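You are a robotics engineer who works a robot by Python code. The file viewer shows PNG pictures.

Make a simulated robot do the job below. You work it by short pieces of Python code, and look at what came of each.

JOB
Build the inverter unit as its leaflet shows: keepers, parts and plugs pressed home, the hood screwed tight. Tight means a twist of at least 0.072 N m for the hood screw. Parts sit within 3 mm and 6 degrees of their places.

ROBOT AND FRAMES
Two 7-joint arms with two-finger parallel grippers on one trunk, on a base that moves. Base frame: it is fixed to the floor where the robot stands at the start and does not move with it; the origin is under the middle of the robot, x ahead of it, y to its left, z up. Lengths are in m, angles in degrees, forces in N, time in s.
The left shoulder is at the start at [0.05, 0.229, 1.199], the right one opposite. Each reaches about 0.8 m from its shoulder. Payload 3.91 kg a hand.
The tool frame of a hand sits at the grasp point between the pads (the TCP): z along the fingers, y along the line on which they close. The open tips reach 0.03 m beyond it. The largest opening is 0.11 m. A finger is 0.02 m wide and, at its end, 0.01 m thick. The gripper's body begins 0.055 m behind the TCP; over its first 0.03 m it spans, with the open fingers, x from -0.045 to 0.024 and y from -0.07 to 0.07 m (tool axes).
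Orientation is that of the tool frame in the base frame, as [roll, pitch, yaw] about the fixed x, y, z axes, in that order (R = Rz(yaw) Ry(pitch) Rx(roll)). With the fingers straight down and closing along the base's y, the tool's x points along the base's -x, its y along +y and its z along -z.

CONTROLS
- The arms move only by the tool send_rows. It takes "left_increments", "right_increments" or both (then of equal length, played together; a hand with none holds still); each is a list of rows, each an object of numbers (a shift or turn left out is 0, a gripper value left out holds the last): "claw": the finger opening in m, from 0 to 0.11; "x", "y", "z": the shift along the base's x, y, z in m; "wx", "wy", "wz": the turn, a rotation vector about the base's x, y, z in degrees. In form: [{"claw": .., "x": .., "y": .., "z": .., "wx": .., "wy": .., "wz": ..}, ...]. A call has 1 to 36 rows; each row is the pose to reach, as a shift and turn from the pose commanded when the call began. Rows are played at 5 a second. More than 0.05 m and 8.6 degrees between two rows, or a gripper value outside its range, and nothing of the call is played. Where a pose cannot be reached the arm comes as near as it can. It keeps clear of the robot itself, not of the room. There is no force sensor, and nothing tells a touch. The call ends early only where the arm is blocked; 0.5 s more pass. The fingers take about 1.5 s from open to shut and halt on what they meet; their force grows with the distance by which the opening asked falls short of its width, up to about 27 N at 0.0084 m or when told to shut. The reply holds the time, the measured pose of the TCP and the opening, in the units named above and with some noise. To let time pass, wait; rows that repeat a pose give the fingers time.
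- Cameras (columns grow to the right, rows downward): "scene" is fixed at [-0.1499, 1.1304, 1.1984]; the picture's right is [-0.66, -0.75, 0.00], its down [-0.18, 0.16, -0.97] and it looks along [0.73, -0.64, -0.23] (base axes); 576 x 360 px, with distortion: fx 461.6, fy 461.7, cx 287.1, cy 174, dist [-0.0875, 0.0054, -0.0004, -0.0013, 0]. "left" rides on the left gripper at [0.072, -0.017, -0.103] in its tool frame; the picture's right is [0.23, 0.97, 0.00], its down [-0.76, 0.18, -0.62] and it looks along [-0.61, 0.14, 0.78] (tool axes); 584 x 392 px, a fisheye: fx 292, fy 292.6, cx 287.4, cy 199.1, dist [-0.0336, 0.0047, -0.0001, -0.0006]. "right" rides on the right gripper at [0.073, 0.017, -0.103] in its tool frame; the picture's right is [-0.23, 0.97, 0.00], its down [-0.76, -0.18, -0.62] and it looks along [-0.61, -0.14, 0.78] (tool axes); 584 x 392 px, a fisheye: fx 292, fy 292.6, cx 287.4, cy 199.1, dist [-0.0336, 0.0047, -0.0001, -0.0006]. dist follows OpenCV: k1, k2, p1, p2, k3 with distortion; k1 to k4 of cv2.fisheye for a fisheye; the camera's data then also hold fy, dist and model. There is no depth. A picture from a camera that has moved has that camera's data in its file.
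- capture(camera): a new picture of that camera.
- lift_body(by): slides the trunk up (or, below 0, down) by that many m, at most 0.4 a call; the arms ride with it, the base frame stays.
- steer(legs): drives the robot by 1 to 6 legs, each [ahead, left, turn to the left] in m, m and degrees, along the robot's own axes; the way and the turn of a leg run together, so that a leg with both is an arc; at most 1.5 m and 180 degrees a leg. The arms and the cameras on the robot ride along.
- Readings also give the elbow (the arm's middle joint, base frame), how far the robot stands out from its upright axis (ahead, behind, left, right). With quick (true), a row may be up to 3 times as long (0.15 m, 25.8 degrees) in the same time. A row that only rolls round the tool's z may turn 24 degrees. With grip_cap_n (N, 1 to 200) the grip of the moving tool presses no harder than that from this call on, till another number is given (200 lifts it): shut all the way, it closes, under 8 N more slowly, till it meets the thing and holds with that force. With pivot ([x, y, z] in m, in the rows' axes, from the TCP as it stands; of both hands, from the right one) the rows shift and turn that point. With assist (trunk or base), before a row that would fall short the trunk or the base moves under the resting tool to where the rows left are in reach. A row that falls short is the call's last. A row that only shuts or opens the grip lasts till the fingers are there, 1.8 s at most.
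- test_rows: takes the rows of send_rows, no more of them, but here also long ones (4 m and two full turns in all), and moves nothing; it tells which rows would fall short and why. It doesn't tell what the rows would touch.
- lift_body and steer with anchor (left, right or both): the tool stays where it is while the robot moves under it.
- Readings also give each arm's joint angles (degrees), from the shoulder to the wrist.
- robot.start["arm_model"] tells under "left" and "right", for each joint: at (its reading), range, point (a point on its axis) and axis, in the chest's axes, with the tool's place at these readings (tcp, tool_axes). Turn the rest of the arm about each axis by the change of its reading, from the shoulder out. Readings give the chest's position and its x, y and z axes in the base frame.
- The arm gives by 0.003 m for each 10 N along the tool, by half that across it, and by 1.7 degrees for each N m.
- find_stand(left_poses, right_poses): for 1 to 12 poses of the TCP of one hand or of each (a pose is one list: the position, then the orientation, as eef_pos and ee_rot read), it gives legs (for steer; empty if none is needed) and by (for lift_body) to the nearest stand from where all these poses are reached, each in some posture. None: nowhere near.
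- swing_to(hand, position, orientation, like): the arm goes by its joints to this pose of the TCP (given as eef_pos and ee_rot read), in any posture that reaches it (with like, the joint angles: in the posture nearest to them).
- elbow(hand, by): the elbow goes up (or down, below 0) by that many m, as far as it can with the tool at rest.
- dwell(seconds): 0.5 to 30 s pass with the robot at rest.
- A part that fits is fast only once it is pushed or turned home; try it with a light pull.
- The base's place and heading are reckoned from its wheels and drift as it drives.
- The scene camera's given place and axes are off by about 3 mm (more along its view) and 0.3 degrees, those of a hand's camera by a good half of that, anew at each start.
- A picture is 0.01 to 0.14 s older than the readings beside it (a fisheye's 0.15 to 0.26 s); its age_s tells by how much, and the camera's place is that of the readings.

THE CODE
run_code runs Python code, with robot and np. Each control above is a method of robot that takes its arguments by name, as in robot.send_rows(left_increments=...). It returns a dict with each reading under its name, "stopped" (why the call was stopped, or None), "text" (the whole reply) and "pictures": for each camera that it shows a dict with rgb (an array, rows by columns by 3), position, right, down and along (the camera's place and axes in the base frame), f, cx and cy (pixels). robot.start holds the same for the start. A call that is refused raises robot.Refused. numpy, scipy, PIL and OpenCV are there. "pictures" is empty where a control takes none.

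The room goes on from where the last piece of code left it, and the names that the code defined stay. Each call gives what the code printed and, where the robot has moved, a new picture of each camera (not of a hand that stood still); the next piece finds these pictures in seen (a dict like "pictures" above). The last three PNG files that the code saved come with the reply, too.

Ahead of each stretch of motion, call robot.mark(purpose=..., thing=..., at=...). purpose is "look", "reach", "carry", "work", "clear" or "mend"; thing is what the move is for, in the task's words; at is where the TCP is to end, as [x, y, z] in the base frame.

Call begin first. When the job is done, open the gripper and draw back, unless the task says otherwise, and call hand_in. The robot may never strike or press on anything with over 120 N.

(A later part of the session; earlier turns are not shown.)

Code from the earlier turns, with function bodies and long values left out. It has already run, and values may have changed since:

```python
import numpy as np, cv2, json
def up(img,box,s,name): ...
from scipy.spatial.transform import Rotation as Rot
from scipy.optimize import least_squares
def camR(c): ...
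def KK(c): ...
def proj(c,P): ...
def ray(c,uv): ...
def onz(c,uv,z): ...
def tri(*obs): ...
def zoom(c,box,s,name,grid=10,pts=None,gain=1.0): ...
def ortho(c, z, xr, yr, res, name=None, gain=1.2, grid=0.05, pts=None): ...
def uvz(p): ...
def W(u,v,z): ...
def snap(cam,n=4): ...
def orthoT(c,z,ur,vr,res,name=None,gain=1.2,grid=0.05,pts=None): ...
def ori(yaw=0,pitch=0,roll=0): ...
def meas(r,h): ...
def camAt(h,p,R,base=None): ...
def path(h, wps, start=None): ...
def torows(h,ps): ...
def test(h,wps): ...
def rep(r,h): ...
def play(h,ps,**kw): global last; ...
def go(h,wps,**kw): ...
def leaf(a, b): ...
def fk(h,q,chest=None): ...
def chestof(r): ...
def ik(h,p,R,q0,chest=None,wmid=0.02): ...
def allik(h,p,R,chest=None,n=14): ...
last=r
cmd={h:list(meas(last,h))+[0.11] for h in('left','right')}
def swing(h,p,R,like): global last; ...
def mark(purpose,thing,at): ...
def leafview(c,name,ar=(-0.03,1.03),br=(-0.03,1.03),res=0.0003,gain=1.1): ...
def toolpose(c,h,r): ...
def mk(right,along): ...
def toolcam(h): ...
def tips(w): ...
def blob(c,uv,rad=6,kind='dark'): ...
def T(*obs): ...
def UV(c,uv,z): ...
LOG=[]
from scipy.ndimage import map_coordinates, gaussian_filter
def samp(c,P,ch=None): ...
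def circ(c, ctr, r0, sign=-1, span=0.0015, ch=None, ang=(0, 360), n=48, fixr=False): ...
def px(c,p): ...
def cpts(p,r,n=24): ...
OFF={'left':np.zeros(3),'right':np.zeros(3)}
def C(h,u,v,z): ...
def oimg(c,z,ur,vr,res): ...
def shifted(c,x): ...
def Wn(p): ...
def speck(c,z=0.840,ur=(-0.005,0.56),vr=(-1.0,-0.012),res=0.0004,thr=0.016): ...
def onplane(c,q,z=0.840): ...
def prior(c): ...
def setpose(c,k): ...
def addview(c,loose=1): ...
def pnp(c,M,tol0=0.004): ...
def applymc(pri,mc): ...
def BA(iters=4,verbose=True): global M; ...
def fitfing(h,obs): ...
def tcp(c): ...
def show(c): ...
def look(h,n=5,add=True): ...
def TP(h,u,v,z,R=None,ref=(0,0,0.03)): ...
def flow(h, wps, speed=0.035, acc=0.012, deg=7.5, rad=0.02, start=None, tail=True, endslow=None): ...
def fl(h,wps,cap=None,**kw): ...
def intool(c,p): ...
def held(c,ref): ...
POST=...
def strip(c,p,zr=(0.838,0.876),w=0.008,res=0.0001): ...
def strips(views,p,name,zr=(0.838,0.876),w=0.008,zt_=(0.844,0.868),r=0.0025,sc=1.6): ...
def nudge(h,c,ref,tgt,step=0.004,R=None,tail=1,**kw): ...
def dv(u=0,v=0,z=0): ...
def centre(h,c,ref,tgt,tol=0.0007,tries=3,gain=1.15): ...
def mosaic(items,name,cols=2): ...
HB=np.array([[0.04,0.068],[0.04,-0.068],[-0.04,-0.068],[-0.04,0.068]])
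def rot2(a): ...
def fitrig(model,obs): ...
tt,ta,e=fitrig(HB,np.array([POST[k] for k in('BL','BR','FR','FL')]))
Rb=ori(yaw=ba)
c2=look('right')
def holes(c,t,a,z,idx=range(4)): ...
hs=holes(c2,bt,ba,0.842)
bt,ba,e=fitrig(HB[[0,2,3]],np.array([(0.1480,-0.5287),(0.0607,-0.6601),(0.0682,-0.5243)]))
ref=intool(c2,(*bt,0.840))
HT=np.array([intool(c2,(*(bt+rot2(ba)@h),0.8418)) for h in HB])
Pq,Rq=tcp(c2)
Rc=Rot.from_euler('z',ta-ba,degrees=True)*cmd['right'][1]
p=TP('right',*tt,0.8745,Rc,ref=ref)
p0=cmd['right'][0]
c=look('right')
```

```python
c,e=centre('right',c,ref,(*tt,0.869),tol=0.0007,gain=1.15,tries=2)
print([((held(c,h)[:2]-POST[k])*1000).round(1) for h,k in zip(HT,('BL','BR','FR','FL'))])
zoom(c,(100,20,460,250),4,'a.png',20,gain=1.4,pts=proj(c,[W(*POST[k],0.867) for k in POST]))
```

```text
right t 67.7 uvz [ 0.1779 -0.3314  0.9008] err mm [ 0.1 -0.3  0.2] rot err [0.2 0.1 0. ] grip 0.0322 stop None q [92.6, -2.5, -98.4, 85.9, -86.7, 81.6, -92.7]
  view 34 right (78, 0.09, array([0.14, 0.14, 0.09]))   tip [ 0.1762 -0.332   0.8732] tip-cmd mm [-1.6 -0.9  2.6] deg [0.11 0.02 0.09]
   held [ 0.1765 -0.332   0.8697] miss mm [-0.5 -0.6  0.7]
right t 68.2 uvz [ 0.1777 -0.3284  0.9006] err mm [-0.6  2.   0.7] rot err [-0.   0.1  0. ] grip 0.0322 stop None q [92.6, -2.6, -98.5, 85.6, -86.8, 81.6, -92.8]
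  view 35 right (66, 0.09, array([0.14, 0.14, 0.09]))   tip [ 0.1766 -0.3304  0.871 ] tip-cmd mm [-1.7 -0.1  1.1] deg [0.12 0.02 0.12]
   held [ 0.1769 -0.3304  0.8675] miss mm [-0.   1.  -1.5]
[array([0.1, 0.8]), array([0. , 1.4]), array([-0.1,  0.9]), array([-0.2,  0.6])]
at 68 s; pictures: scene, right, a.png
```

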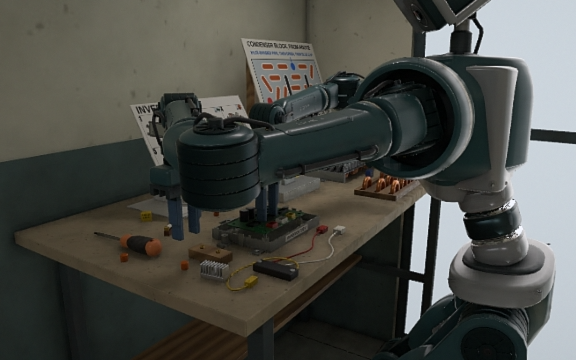

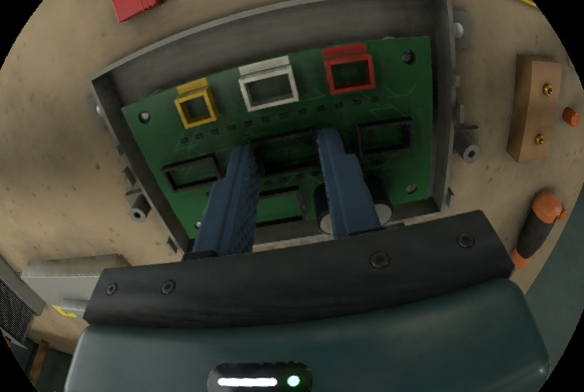

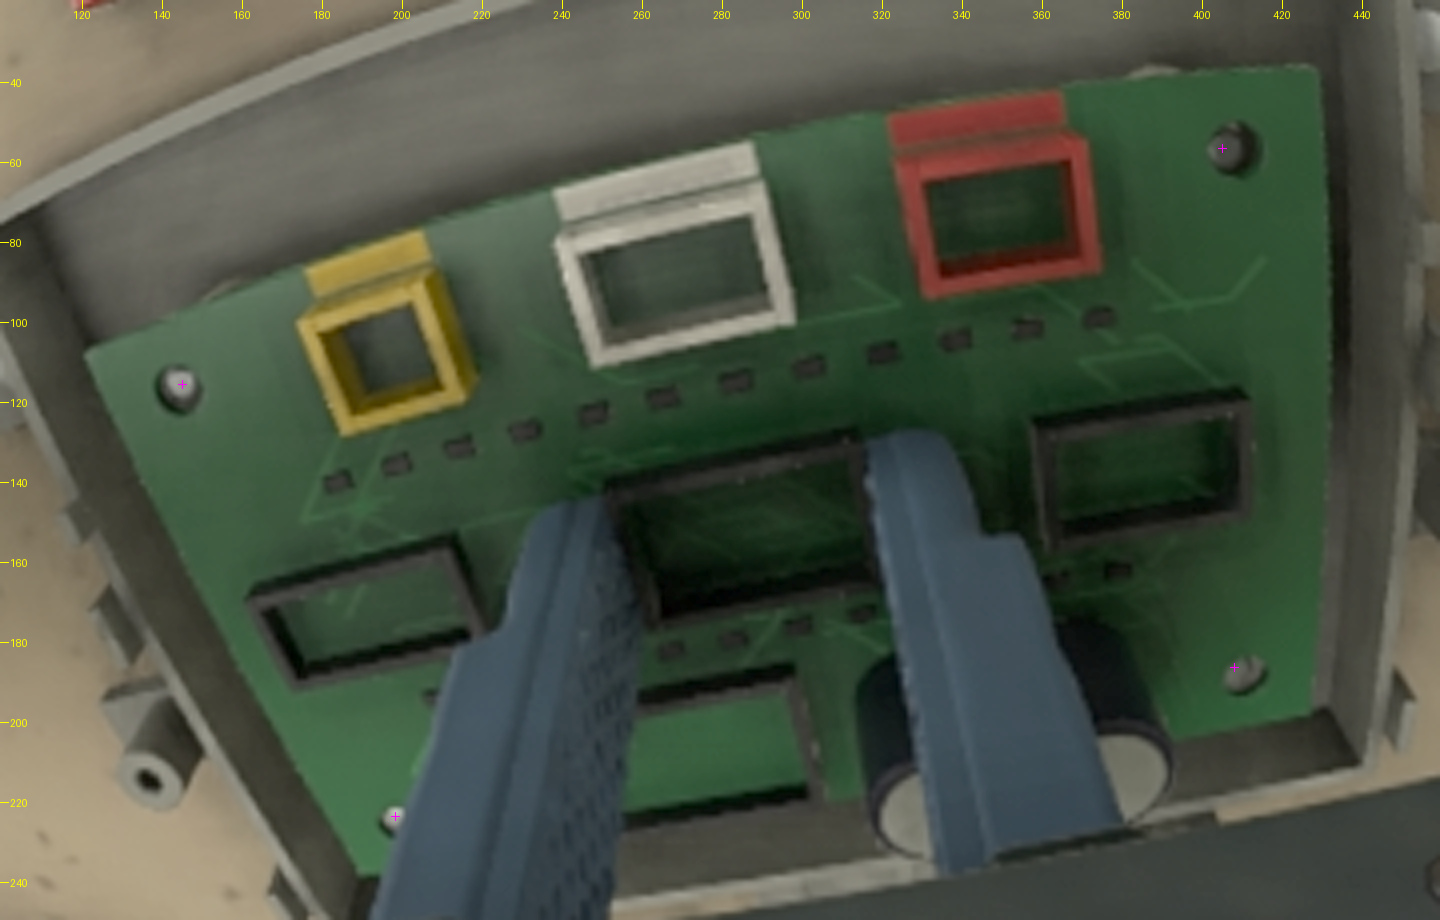

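```python
p0=cmd['right'][0]+dv(0,-0.0005,0)
go('right',[(p0+dv(z=-0.0125),None,None,0.0025),(None,None,None),(None,None,None)])
c=look('right');print(held(c,ref))
zoom(c,(100,20,460,250),4,'a.png',20,gain=1.4,pts=proj(c,[W(*held(c,h)) for h in HT]))
```

```text
right t 69.9 uvz [ 0.1784 -0.3308  0.8884] err mm [0.1 0.1 1. ] rot err [-0.1 -0.1  0. ] grip 0.0322 stop None q [91.5, -2.9, -99.4, 85.3, -87.7, 80.7, -92.7]
  view 36 right (59, 0.08, array([0.15, 0.15, 0.1 ]))   tip [ 0.1772 -0.3306  0.8596] tip-cmd mm [-1.1  0.3  2.2] deg [-0.05  0.03 -0.06]
[ 0.1775 -0.3306  0.8561]
at 70 s; pictures: scene, right, a.png
```

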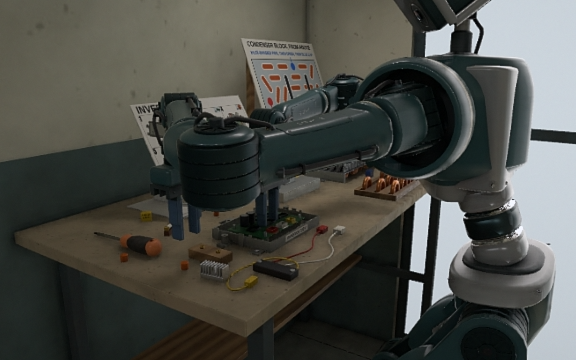

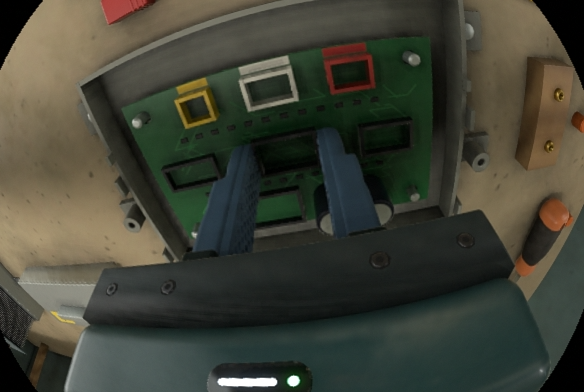

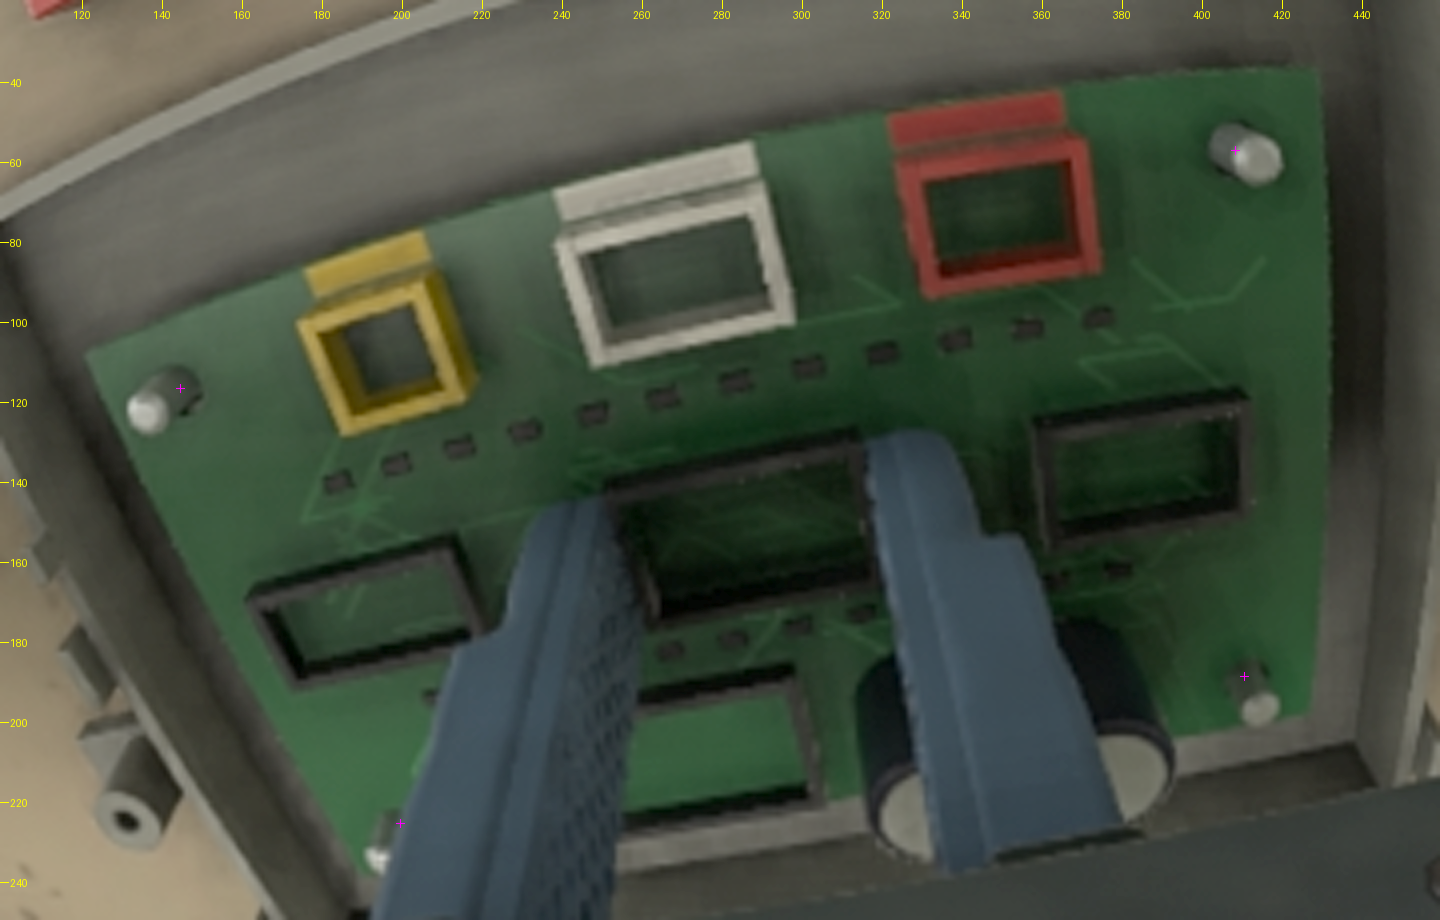

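```python
def ktop(c,uv,z=0.852):
    return circ(c,UV(c,uv,z),0.0062,ch=(1,0,-1),span=0.002)
K4=UV(LOG[25],(35,109.5),0.852);K3=UV(LOG[25],(149.5,114),0.852);print(K3,K4)
p=cmd['right'][0]+dv(z=-0.0015);mark('carry','board',p)
go('right',[(p,None,None),(None,None,0.043)])
cB=look('right')
OFF['right']=dv(0.0005,0.0,0.002)
p=TP('right',K4[0],K4[1],0.872,ori());p0=cmd['right'][0];mark('reach','keeper',p-dv(z=0.026))
fl('right',[(p0+dv(z=0.055),None,None),(p+dv(z=0.035),ori(),0.028),(p,None,None)],rad=0.025)
c=look('right')
zoom(c,(220,80,380,200),7,'a.png',10,gain=1.4);zoom(LOG[25],(15,85,185,135),8,'b.png',10,gain=1.4)
```

```text
[ 0.3429 -0.3484  0.852 ] [ 0.3482 -0.4517  0.852 ]
right t 70.7 uvz [ 0.1788 -0.3304  0.8887] err mm [0.5 0.5 2.8] rot err [-0.1 -0.1  0. ] grip 0.043 stop None q [91.5, -2.9, -99.5, 85.1, -87.8, 80.7, -92.9]
  view 37 right (56, 0.08, array([0.15, 0.16, 0.1 ]))   tip [ 0.1782 -0.3315  0.8591] tip-cmd mm [-0.1 -0.6  3.2] deg [-0.09 -0.18 -0.05]
right t 73.5 uvz [ 0.3471 -0.4514  0.9006] err mm [-0.6  0.3  0.6] rot err [ 0.1  0.1 -0. ] grip 0.0279 stop None q [90.2, 6.5, -97.2, 58.9, -86.0, 83.9, -128.0]
  view 38 right (51, 0.13, array([0.29, 0.16, 0.08]))   tip [ 0.347  -0.4508  0.872 ] tip-cmd mm [-0.7  0.9  2. ] deg [0.19 0.17 0.16]
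at 74 s; pictures: scene, right, a.png, b.png
```

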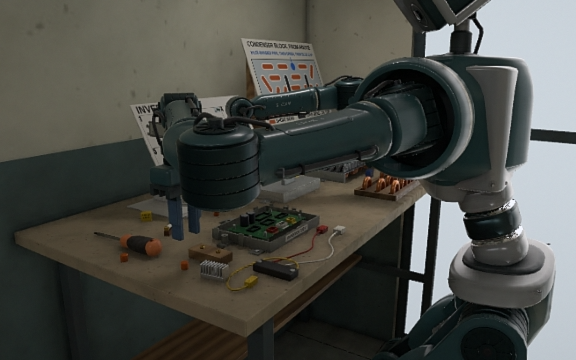

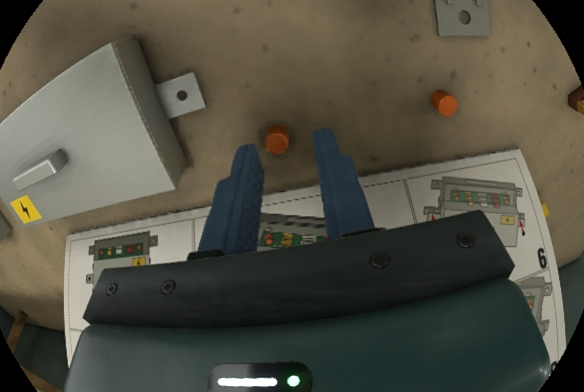

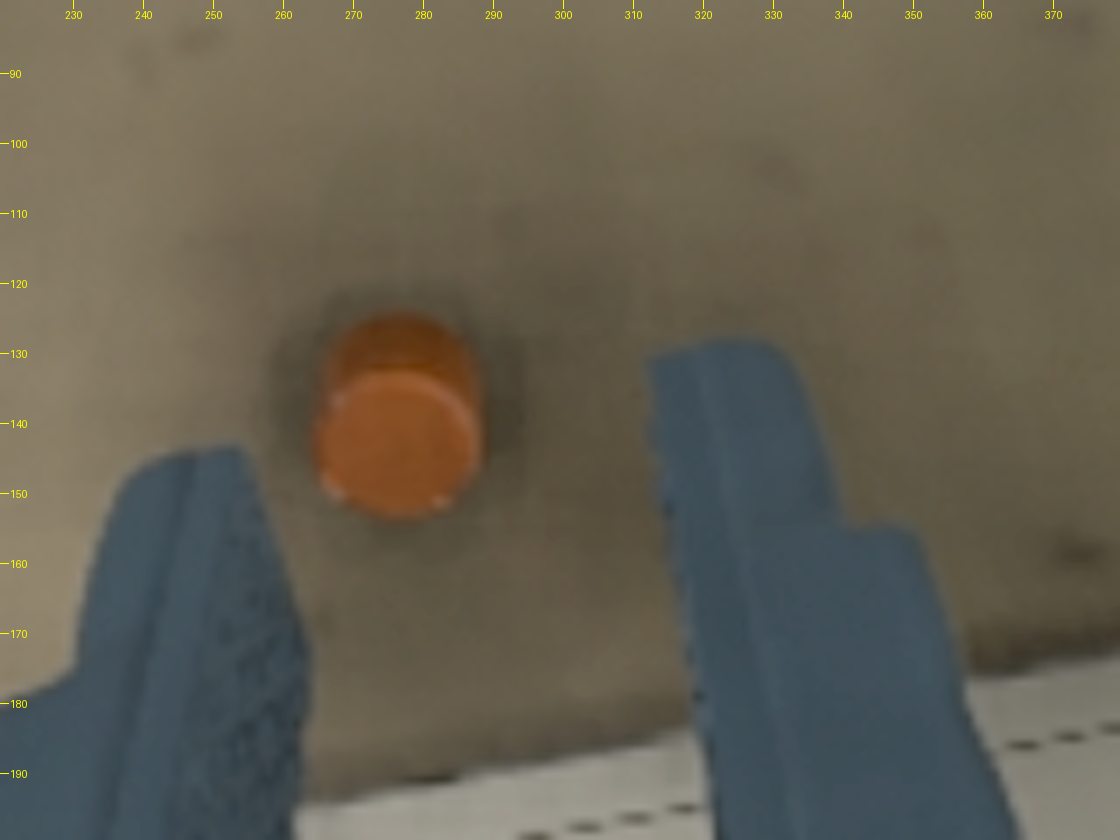

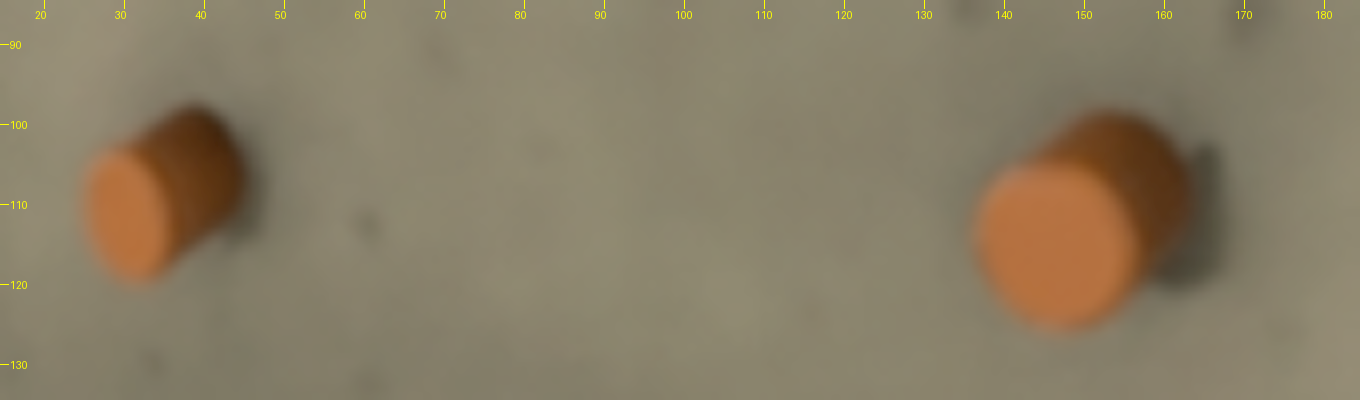

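```python
from scipy.spatial import ConvexHull
def edgefit(views,model,x0,feat,iters=5,span=3.0,sig=None,verbose=False,maskf=None):
    # model(x)-> list of 3D points whose hull is the outline; feat(img)-> high inside
    x=np.array(x0,float);F=[feat(c['rgb'].astype(float)) for c in views]
    for it in range(iters):
        data=[]
        for c,f in zip(views,F):
            P=proj(c,model(x));hv=ConvexHull(P).vertices
            for a,b in zip(hv,np.roll(hv,-1)):
                d=P[b]-P[a];L=np.linalg.norm(d)
                if L<0.3: continue
                n=np.array([d[1],-d[0]])/L;m=max(1,int(L/1.5))
                for t in (np.arange(m)+.5)/m:
                    q=P[a]+t*d
                    if maskf is not None and not maskf(c,q): continue
                    s=np.linspace(-span,span,25);g=map_coordinates(f,[q[1]+s*n[1],q[0]+s*n[0]],order=3,mode='nearest');gr=-np.gradient(g);k=gr.argmax()
                    if 0<k<24 and gr[k]>0:
                        w=np.clip(gr-gr[k]*0.6,0,None)*(np.abs(np.arange(25)-k)<6);data.append((c,a,b,t,n,q+n*(w@s/w.sum()),gr[k]))
        wm=np.median([d[6] for d in data])
        def res(y):
            PP={id(c):proj(c,model(y)) for c in views}
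            r=[min(1,g/wm)*((PP[id(c)][a]*(1-t)+PP[id(c)][b]*t-q)@n) for c,a,b,t,n,q,g in data]
            return np.r_[r,[] if sig is None else 0.3*(y-np.array(x0))/np.array(sig)]
        r=least_squares(res,x,loss='cauchy',f_scale=0.4,x_scale=np.array(sig) if sig is not None else 1e-3);x=r.x;span=max(1.5,span*0.75)
    return x,round(float(np.median(np.abs(r.fun))),2)
def cyl(x,z0=0.840): return np.array(cpts((x[0],x[1],z0),x[3],36)+cpts((x[0],x[1],z0+x[2]),x[3],36))
orange=lambda a:(a[...,0]-a[...,2])/(a.sum(2)+30)
BA(2,False);show(c)
k4,e=edgefit([c,LOG[25]],cyl,[*UV(c,(276.5,143),0.852)[:2],0.012,0.0065],orange);print(k4,e)
k3,e=edgefit([c,LOG[25]],cyl,[*UV(c,(447,104),0.852)[:2],0.012,0.0065],orange);print(k3,e)
for i in(37,):
    cc=LOG[i];print([circ(cc,(*POST[k],0.867),0.0027,span=0.001) for k in POST])
zoom(c,(255,115,300,160),14,'a.png',10,gain=1.4,pts=proj(c,cyl(k4)[::3]))
```

```text
tip [ 0.347  -0.4509  0.8721] tip-cmd mm [-0.7  0.8  2.1] deg [0.17 0.12 0.14]
[ 0.35062328 -0.45845211  0.01203094  0.00650348] 0.3
[ 0.34428941 -0.35050155  0.01238194  0.00659158] 0.21
[(array([ 0.21760579, -0.39971997,  0.867     ]), np.float64(0.0030005199050103064), 0.37979126330031093), (array([ 0.13690063, -0.39916874,  0.867     ]), np.float64(0.0027697136567622063), 0.27284065695491405), (array([ 0.13637317, -0.26345034,  0.867     ]), np.float64(0.0029475565760168914), 0.1036629964570374), (array([ 0.21619165, -0.26303289,  0.867     ]), np.float64(0.0029901290317771176), 0.15651303023156304)]
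at 74 s; pictures: a.png
```

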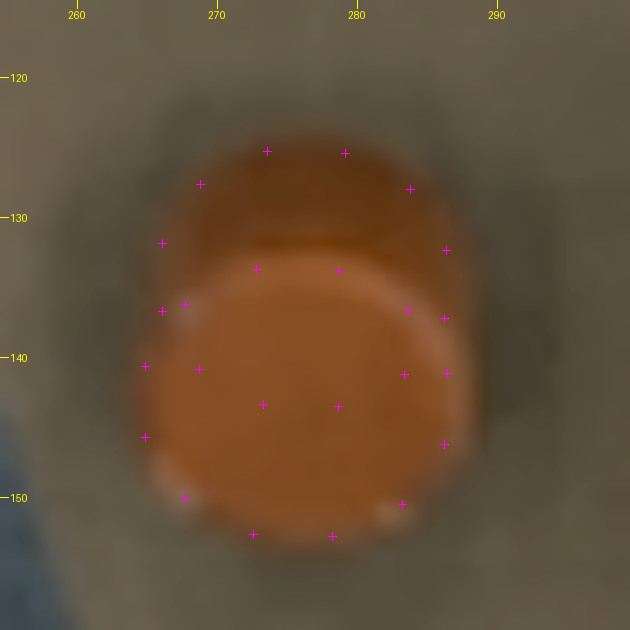

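```python
def grab_round(h,k,c,ztip=0.844,z0=0.840,y0={'left':0.0001,'right':0.0002}):
    OFF[h]=c['off']-dv(z=0.0003)
    p=TP(h,k[0],k[1],ztip)
    t0=uvz(tcp(c)[0]+tcp(c)[1].apply([0,0,0.03]))
    fl(h,[(p+dv(z=min(0.012,t0[2]-ztip-0.002)),None,None),(p,None,None)],acc=0.008,tail=False,rad=0.006)
    go(h,[(None,None,0.0)],grip_cap_n=200);c2=look(h);ref=intool(c2,(k[0],k[1],z0));print('ref',ref.round(4));ref[1]=y0[h]
    return c2,ref
mark('reach','keeper',TP('right',k4[0],k4[1],0.844))
c2,ref=grab_round('right',k4,c)
assert 0.010<last['right_grip_width']<0.015
Rm=ori(yaw=-90);OFF['right']=dv(0,0.0003,0.002)
p=TP('right',*POST['BR'],0.873,Rm,ref=ref);mark('carry','keeper',p-dv(z=0.016));p0=cmd['right'][0]
fl('right',[(p0+dv(z=0.052),None,None),(p+dv(z=0.02),Rm,None),(p,None,None)],rad=0.02)
c=look('right');print(held(c,ref))
def heldcyl(c,ref,r=0.0065,hh=0.012):
    b=held(c,ref);return cpts(b,r,12)+cpts(b+[0,0,hh],r,12)
zoom(c,(240,100,340,190),10,'a.png',10,gain=1.5,pts=proj(c,[W(*POST['BR'],z) for z in(0.857,0.867)]+heldcyl(c,ref)))
```

```text
right t 74.8 uvz [ 0.3513 -0.4606  0.872 ] err mm [ 0.  -1.3 -0.2] rot err [ 0.1  0.1 -0. ] grip 0.0279 stop None q [87.6, 6.8, -98.2, 57.5, -87.3, 81.5, -129.5]
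right t 75.6 uvz [ 0.3509 -0.4599  0.8721] err mm [-0.4 -0.6 -0.1] rot err [ 0.1  0.1 -0. ] grip 0.0131 stop None q [87.6, 6.7, -98.2, 57.5, -87.3, 81.5, -129.4]
  view 39 right (32, 0.11, array([0.26, 0.16, 0.11]))   tip [ 0.3501 -0.4591  0.8431] tip-cmd mm [-1.2  0.2  0.9] deg [0.14 0.08 0.16]
ref [-0.0005  0.0006  0.0331]
right t 79.5 uvz [ 0.2154 -0.3991  0.9039] err mm [-1.9  0.2 -0.2] rot err [-0.2  0.   0.3] grip 0.0131 stop None q [95.0, 8.4, -100.6, 89.6, -84.8, 80.4, -10.0]
  view 40 right (40, 0.13, array([0.23, 0.22, 0.18]))   tip [ 0.2163 -0.399   0.8765] tip-cmd mm [-1.   0.3  2.4] deg [-0.23  0.1   0.16]
[ 0.2165 -0.3995  0.8734]
at 80 s; pictures: scene, right, a.png
```

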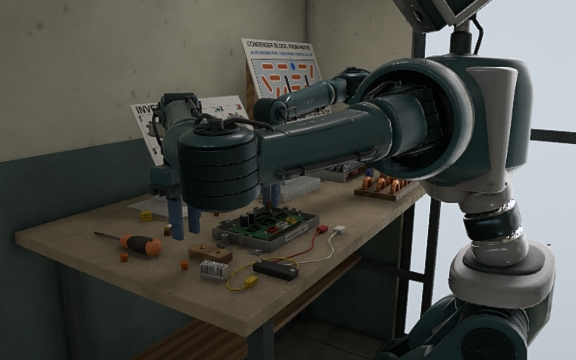

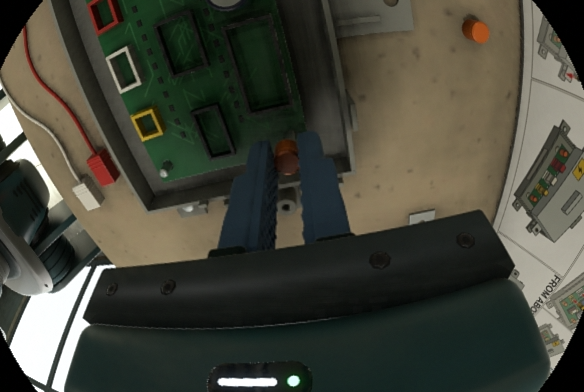

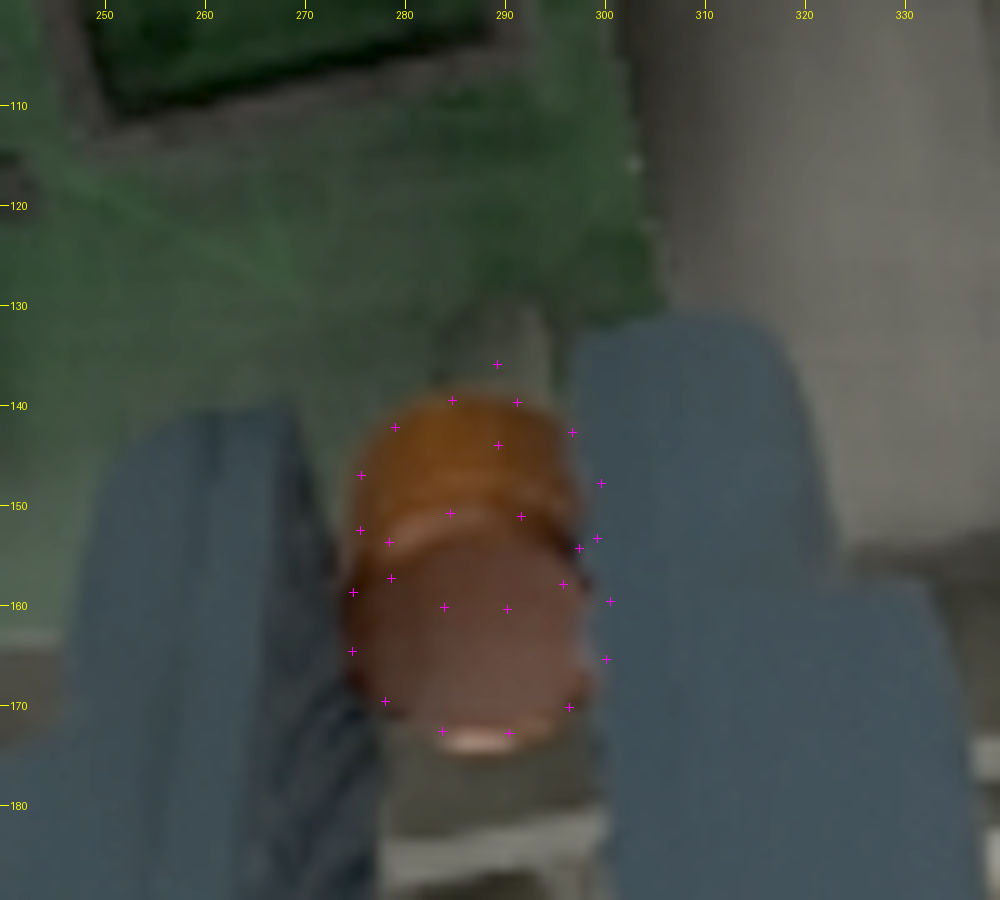

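```python
c,e=centre('right',c,ref,(*POST['BR'],0.869),tol=0.0009,gain=1.1,tries=2)
def descend(h,c,ref,z,step=0.003,tail=2,**kw):
    dz=z-held(c,ref)[2];ps=path(h,[(cmd[h][0]+dv(z=dz),None,None,step)]);play(h,ps+[ps[-1]]*tail,**kw)
    c=look(h);print('   held',held(c,ref));return c
if e<0.001:
    mark('work','keeper',cmd['right'][0]-dv(z=0.012))
    c=descend('right',c,ref,0.855)
zoom(c,(240,100,340,190),10,'a.png',10,gain=1.5,pts=proj(c,heldcyl(c,ref)))
```

```text
right t 80.4 uvz [ 0.2193 -0.3979  0.8982] err mm [ 0.9  1.4 -1.5] rot err [-0.2  0.   0.3] grip 0.0131 stop None q [94.5, 8.1, -100.9, 88.8, -85.2, 80.0, -10.5]
  view 41 right (40, 0.15, array([0.23, 0.22, 0.17]))   tip [ 0.2183 -0.3978  0.8707] tip-cmd mm [-0.1  1.5  1. ] deg [-0.27  0.12  0.22]
   held [ 0.2185 -0.3983  0.8676] miss mm [ 1.   1.2 -1.4]
right t 80.8 uvz [ 0.2174 -0.4002  0.8994] err mm [ 0.1  0.4 -0.3] rot err [-0.2  0.   0.3] grip 0.0131 stop None q [94.6, 8.5, -101.0, 89.5, -85.3, 79.9, -10.2]
  view 42 right (37, 0.11, array([0.23, 0.21, 0.17]))   tip [ 0.2177 -0.3985  0.8701] tip-cmd mm [0.4 2.1 0.4] deg [-0.25  0.08  0.27]
   held [ 0.2179 -0.3991  0.867 ] miss mm [ 0.4  0.4 -2. ]
right t 82.1 uvz [ 0.2169 -0.3991  0.8916] err mm [-0.4  1.5  3.9] rot err [ 0.1 -0.2  0.2] grip 0.0131 stop None q [93.9, 8.4, -101.5, 89.4, -86.2, 79.1, -10.1]
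  view 43 right (32, 0.11, array([0.22, 0.22, 0.17]))   tip [ 0.2171 -0.3991  0.8629] tip-cmd mm [-0.2  1.5  5.2] deg [-0.06 -0.19  0.23]
   held [ 0.2173 -0.3996  0.8598]
at 82 s; pictures: scene, right, a.png
```

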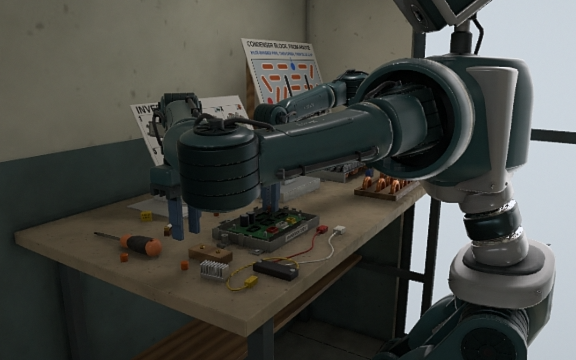

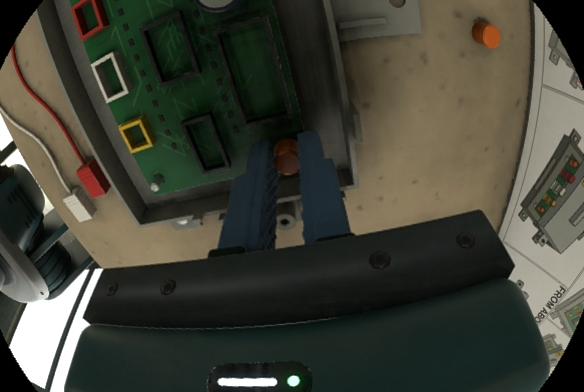

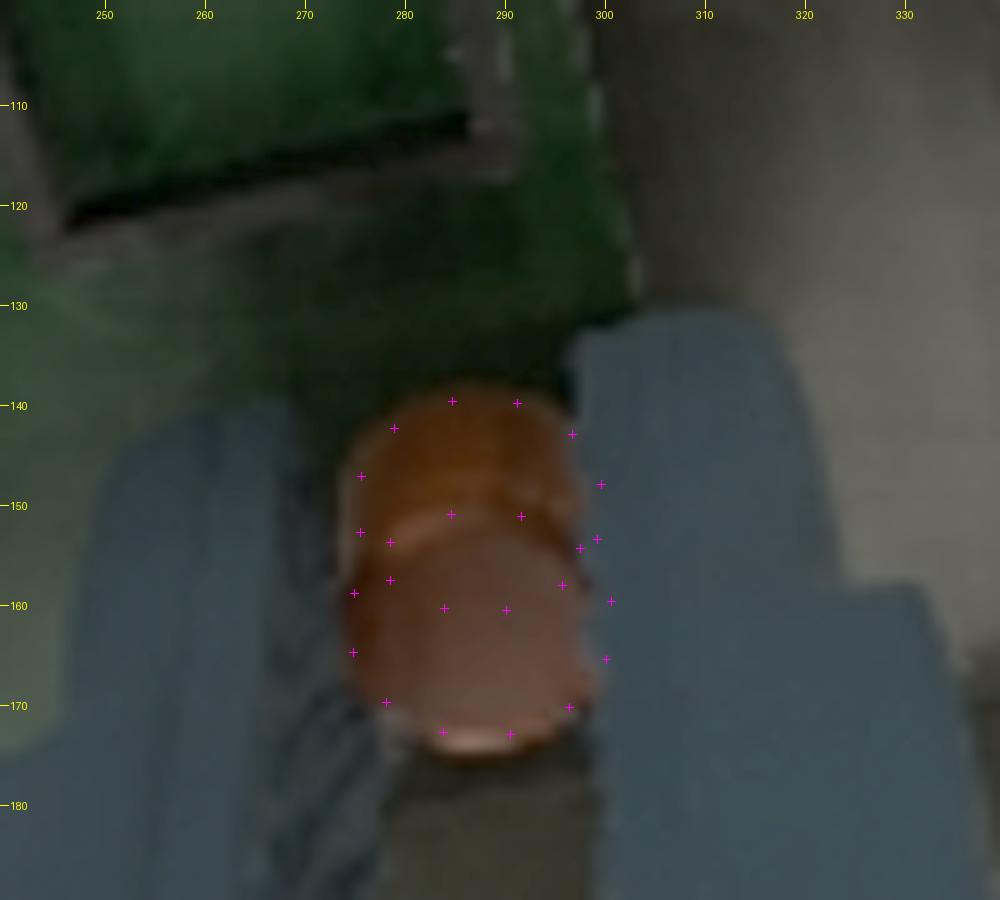

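```python
def push(h,ref,dz,step=0.002,tail=2,**kw):
    ps=path(h,[(cmd[h][0]+dv(z=-dz),None,None,step)]);play(h,ps+[ps[-1]]*tail,**kw);c=look(h);print('   held',held(c,ref));return c
c=push('right',ref,0.004)
zoom(c,(240,100,340,190),10,'a.png',10,gain=1.7,pts=proj(c,heldcyl(c,ref)))
def zscan(views,ur,vr,zs,res=0.0002):
    out=[]
    for z in zs:
        A=[oimg(c,z,ur,vr,res).astype(np.float32) for c in views];A=[np.log(a[...,1]+8) for a in A];A=[a-cv2.GaussianBlur(a,(0,0),10) for a in A];A=[(a-a.mean())/a.std() for a in A]
        out.append(np.mean([(a*b).mean() for i,a in enumerate(A) for b in A[:i]]))
    return zs[int(np.argmax(out))].round(4),round(float(max(out)),2)
print(zscan([LOG[37],LOG[40]],(0.152,0.163),(-0.385,-0.30),np.arange(0.853,0.862,0.0002)))
print(zscan([LOG[18],LOG[31],LOG[4]],(0.079,0.089),(-0.648,-0.585),np.arange(0.838,0.846,0.0002)))
```

```text
right t 83.0 uvz [ 0.218  -0.3984  0.8914] err mm [0.7 2.2 7.7] rot err [ 0.2 -0.1  0.3] grip 0.0131 stop None q [93.7, 8.5, -101.5, 89.5, -86.4, 78.8, -10.1]
  view 44 right (34, 0.13, array([0.23, 0.22, 0.15]))   tip [ 0.2173 -0.3985  0.862 ] tip-cmd mm [-0.   2.1  8.3] deg [ 0.12 -0.31  0.23]
   held [ 0.2175 -0.399   0.8589]
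(np.float64(0.8586), 0.89)
(np.float64(0.8426), 0.72)
at 83 s; pictures: scene, a.png
```

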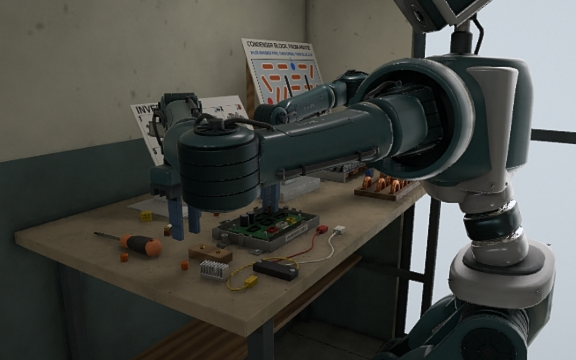

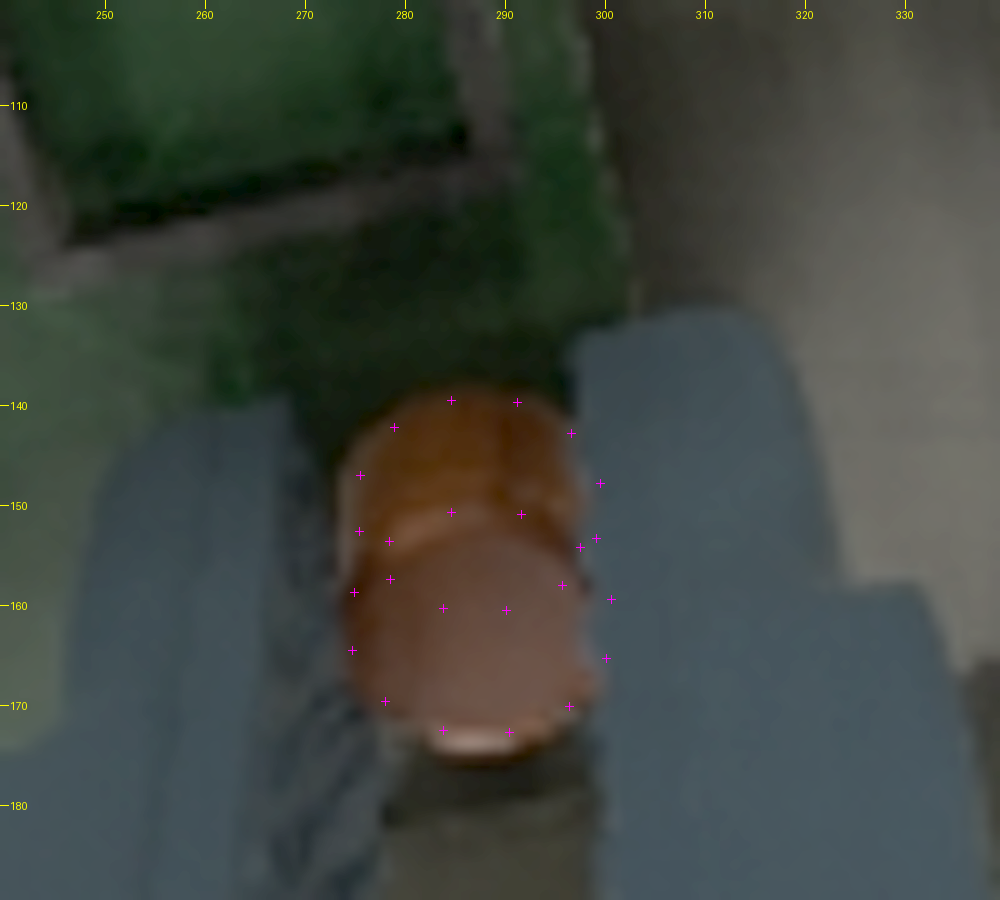

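```python
c=push('right',ref,0.004)
zoom(c,(240,100,340,190),10,'a.png',10,gain=1.7,pts=proj(c,heldcyl(c,ref)))
```

```text
right t 83.9 uvz [ 0.2181 -0.3983  0.8913] err mm [ 0.8  2.3 11.6] rot err [ 0.2 -0.2  0.3] grip 0.0131 stop None q [93.6, 8.4, -101.5, 89.2, -86.3, 78.9, -10.2]
  view 45 right (32, 0.12, array([0.24, 0.22, 0.15]))   tip [ 0.2173 -0.3985  0.8619] tip-cmd mm [ 0.   2.1 12.1] deg [ 0.04 -0.22  0.2 ]
   held [ 0.2175 -0.399   0.8587]
at 84 s; pictures: scene, a.png
```

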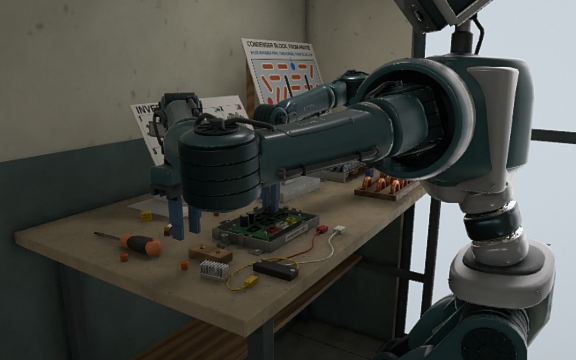

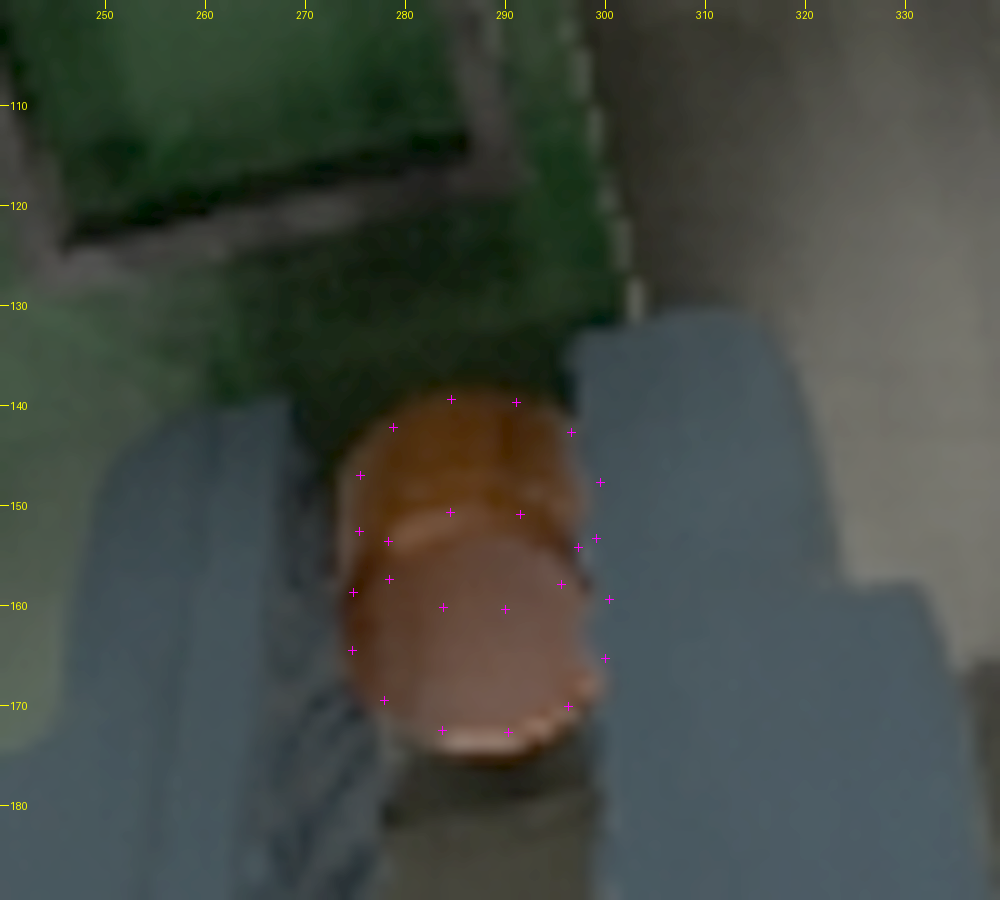

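```python
def pull(h,c,rise=0.012,cap=2.5,base=0.0015):
    w=last[h+'_grip_width'];un=max(0,c['off'][2]-base)
    go(h,[(cmd[h][0]+dv(z=un),None,None,0.005)])
    g=max(0,w-0.004);go(h,[(None,None,g),(cmd[h][0]+dv(z=rise),None,None,0.004),(None,None,None)],grip_cap_n=cap)
    return look(h)
mark('work','keeper',cmd['right'][0]+dv(z=0.024))
c=pull('right',c,0.014)
def seat(p,z=0.858): return cpts((*p,z),0.0065,12)+cpts((*p,z+0.012),0.0065,12)
zoom(c,(240,100,340,190),10,'a.png',10,gain=1.7,pts=proj(c,seat(POST['BR'])))
```

```text
right t 84.7 uvz [ 0.2182 -0.3983  0.8913] err mm [0.9 2.3 0.9] rot err [0.2 0.1 0.3] grip 0.0131 stop None q [93.9, 8.4, -102.1, 89.3, -85.9, 78.4, -10.3]
right t 86.1 uvz [ 0.2159 -0.4005  0.9056] err mm [-1.4  0.1  1.2] rot err [ 0.1 -0.4 -0.1] grip 0.0138 stop None q [95.2, 8.7, -101.2, 90.0, -85.1, 79.7, -9.6]
  view 46 right (38, 0.16, array([0.24, 0.22, 0.16]))   tip [ 0.2175 -0.4008  0.8731] tip-cmd mm [ 0.2 -0.2 -1.3] deg [-0.12 -0.23 -0.17]
at 86 s; pictures: scene, right, a.png
```

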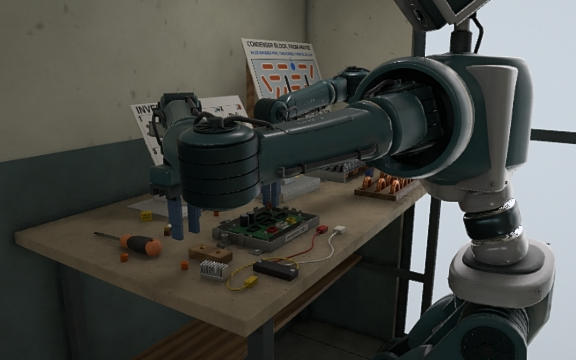

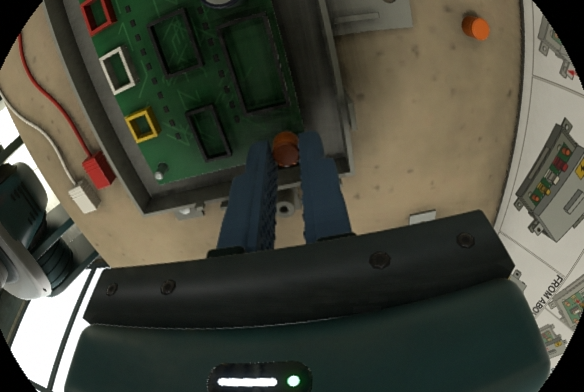

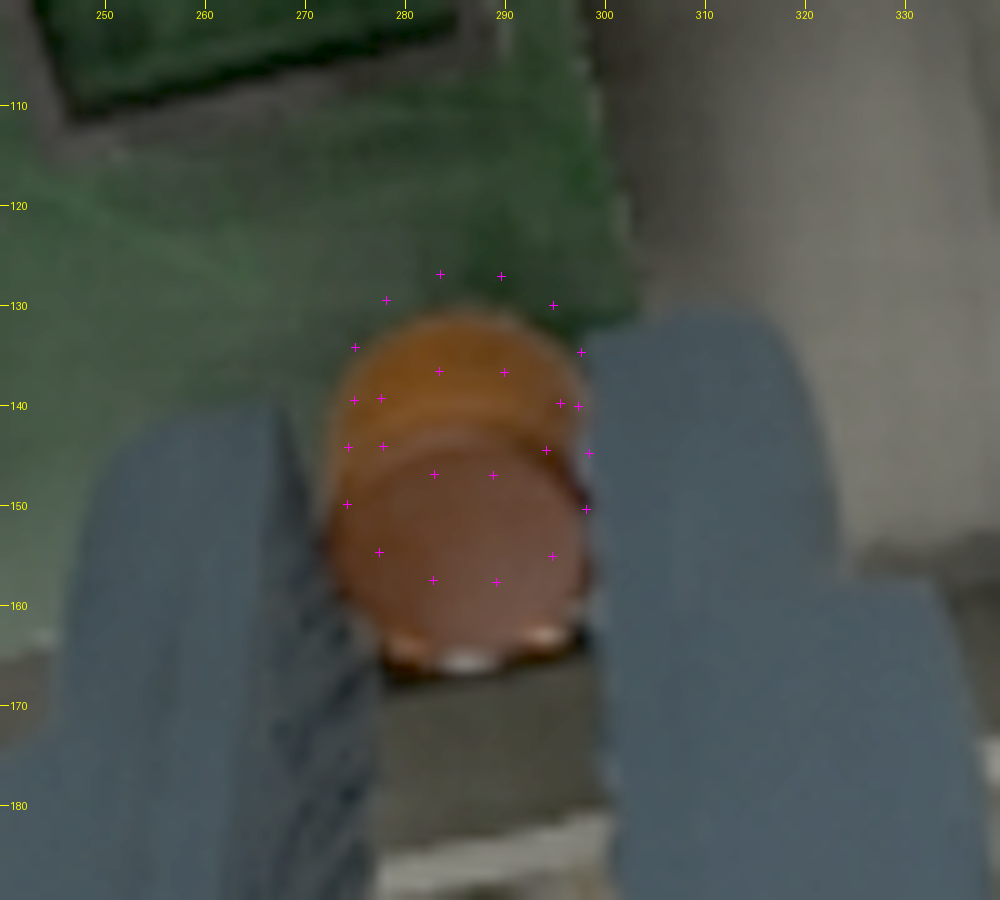

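```python
mark('mend','keeper',cmd['right'][0])
go('right',[(None,None,0.0)],grip_cap_n=200);c=look('right')
def nofing(c,q):
    r,g,b=c['rgb'][int(round(q[1])),int(round(q[0]))].astype(int);u=int(round(q[0]));v=int(round(q[1]))
    a=c['rgb'][v-2:v+3,u-3:u+4].astype(int).reshape(-1,3);return not np.any((a[:,2]>a[:,0]+8)&(a[:,2]>=a[:,1]))
def kfit(views,p,z,sig=(0.0003,0.0003,0.01)):
    return edgefit(views,lambda x:cyl([x[0],x[1],0.0125,0.0068],x[2]),[p[0],p[1],z],orange,sig=sig,maskf=nofing)
print(kfit([c],POST['BR'],0.866),kfit([LOG[46]],POST['BR'],0.864),kfit([LOG[45]],POST['BR'],0.859),kfit([LOG[43]],POST['BR'],0.859))
zoom(c,(240,100,340,190),10,'a.png',10,gain=1.7,pts=proj(c,seat(POST['BR'])))
```

```text
right t 86.7 uvz [ 0.2171 -0.4     0.904 ] err mm [-0.2  0.6 -0.4] rot err [ 0.  -0.4 -0.1] grip 0.0127 stop None q [95.1, 8.7, -101.2, 89.9, -85.1, 79.6, -9.6]
  view 47 right (39, 0.14, array([0.23, 0.22, 0.16]))   tip [ 0.2169 -0.4001  0.8744] tip-cmd mm [-0.4  0.5  0.1] deg [-0.08 -0.26 -0.15]
(array([ 0.21743713, -0.39656777,  0.87144894]), 0.28) (array([ 0.21723526, -0.39936295,  0.86391909]), 0.3) (array([ 0.21755013, -0.39942126,  0.86007441]), 0.12) (array([ 0.2176896 , -0.39901008,  0.85968029]), 0.35)
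at 87 s; pictures: scene, a.png
```

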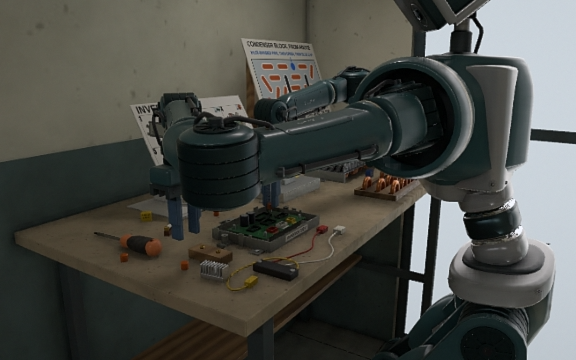

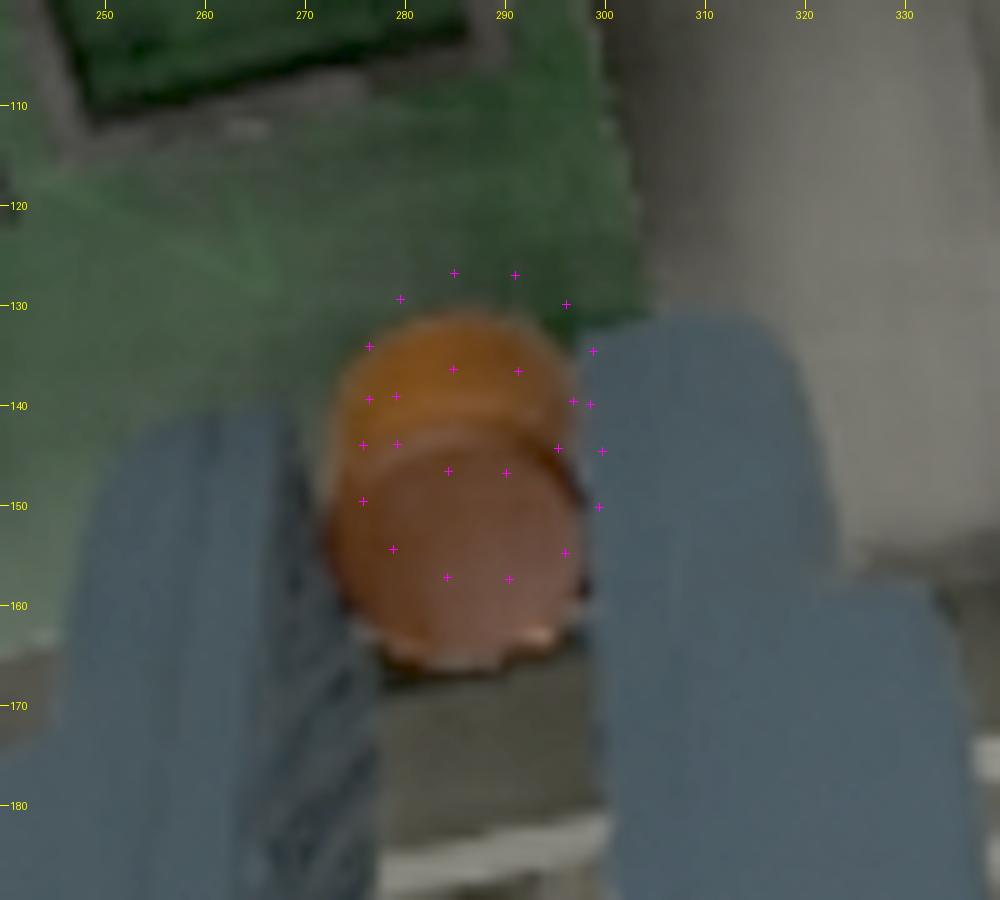

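```python
s_=snap('scene',12);zoom(s_,(245,180,300,225),18,'a.png',5,gain=1.7,pts=proj(s_,[W(*POST[k],0.867) for k in POST]+[tcp(c)[0]+dv(z=-0.03)]))
mosaic([zoom(LOG[i],(262,122,312,182),11,'x.png',10,gain=1.8) for i in(40,45,46,47)],'b.png',4)
```

```text
at 87 s; pictures: a.png, x.png
```

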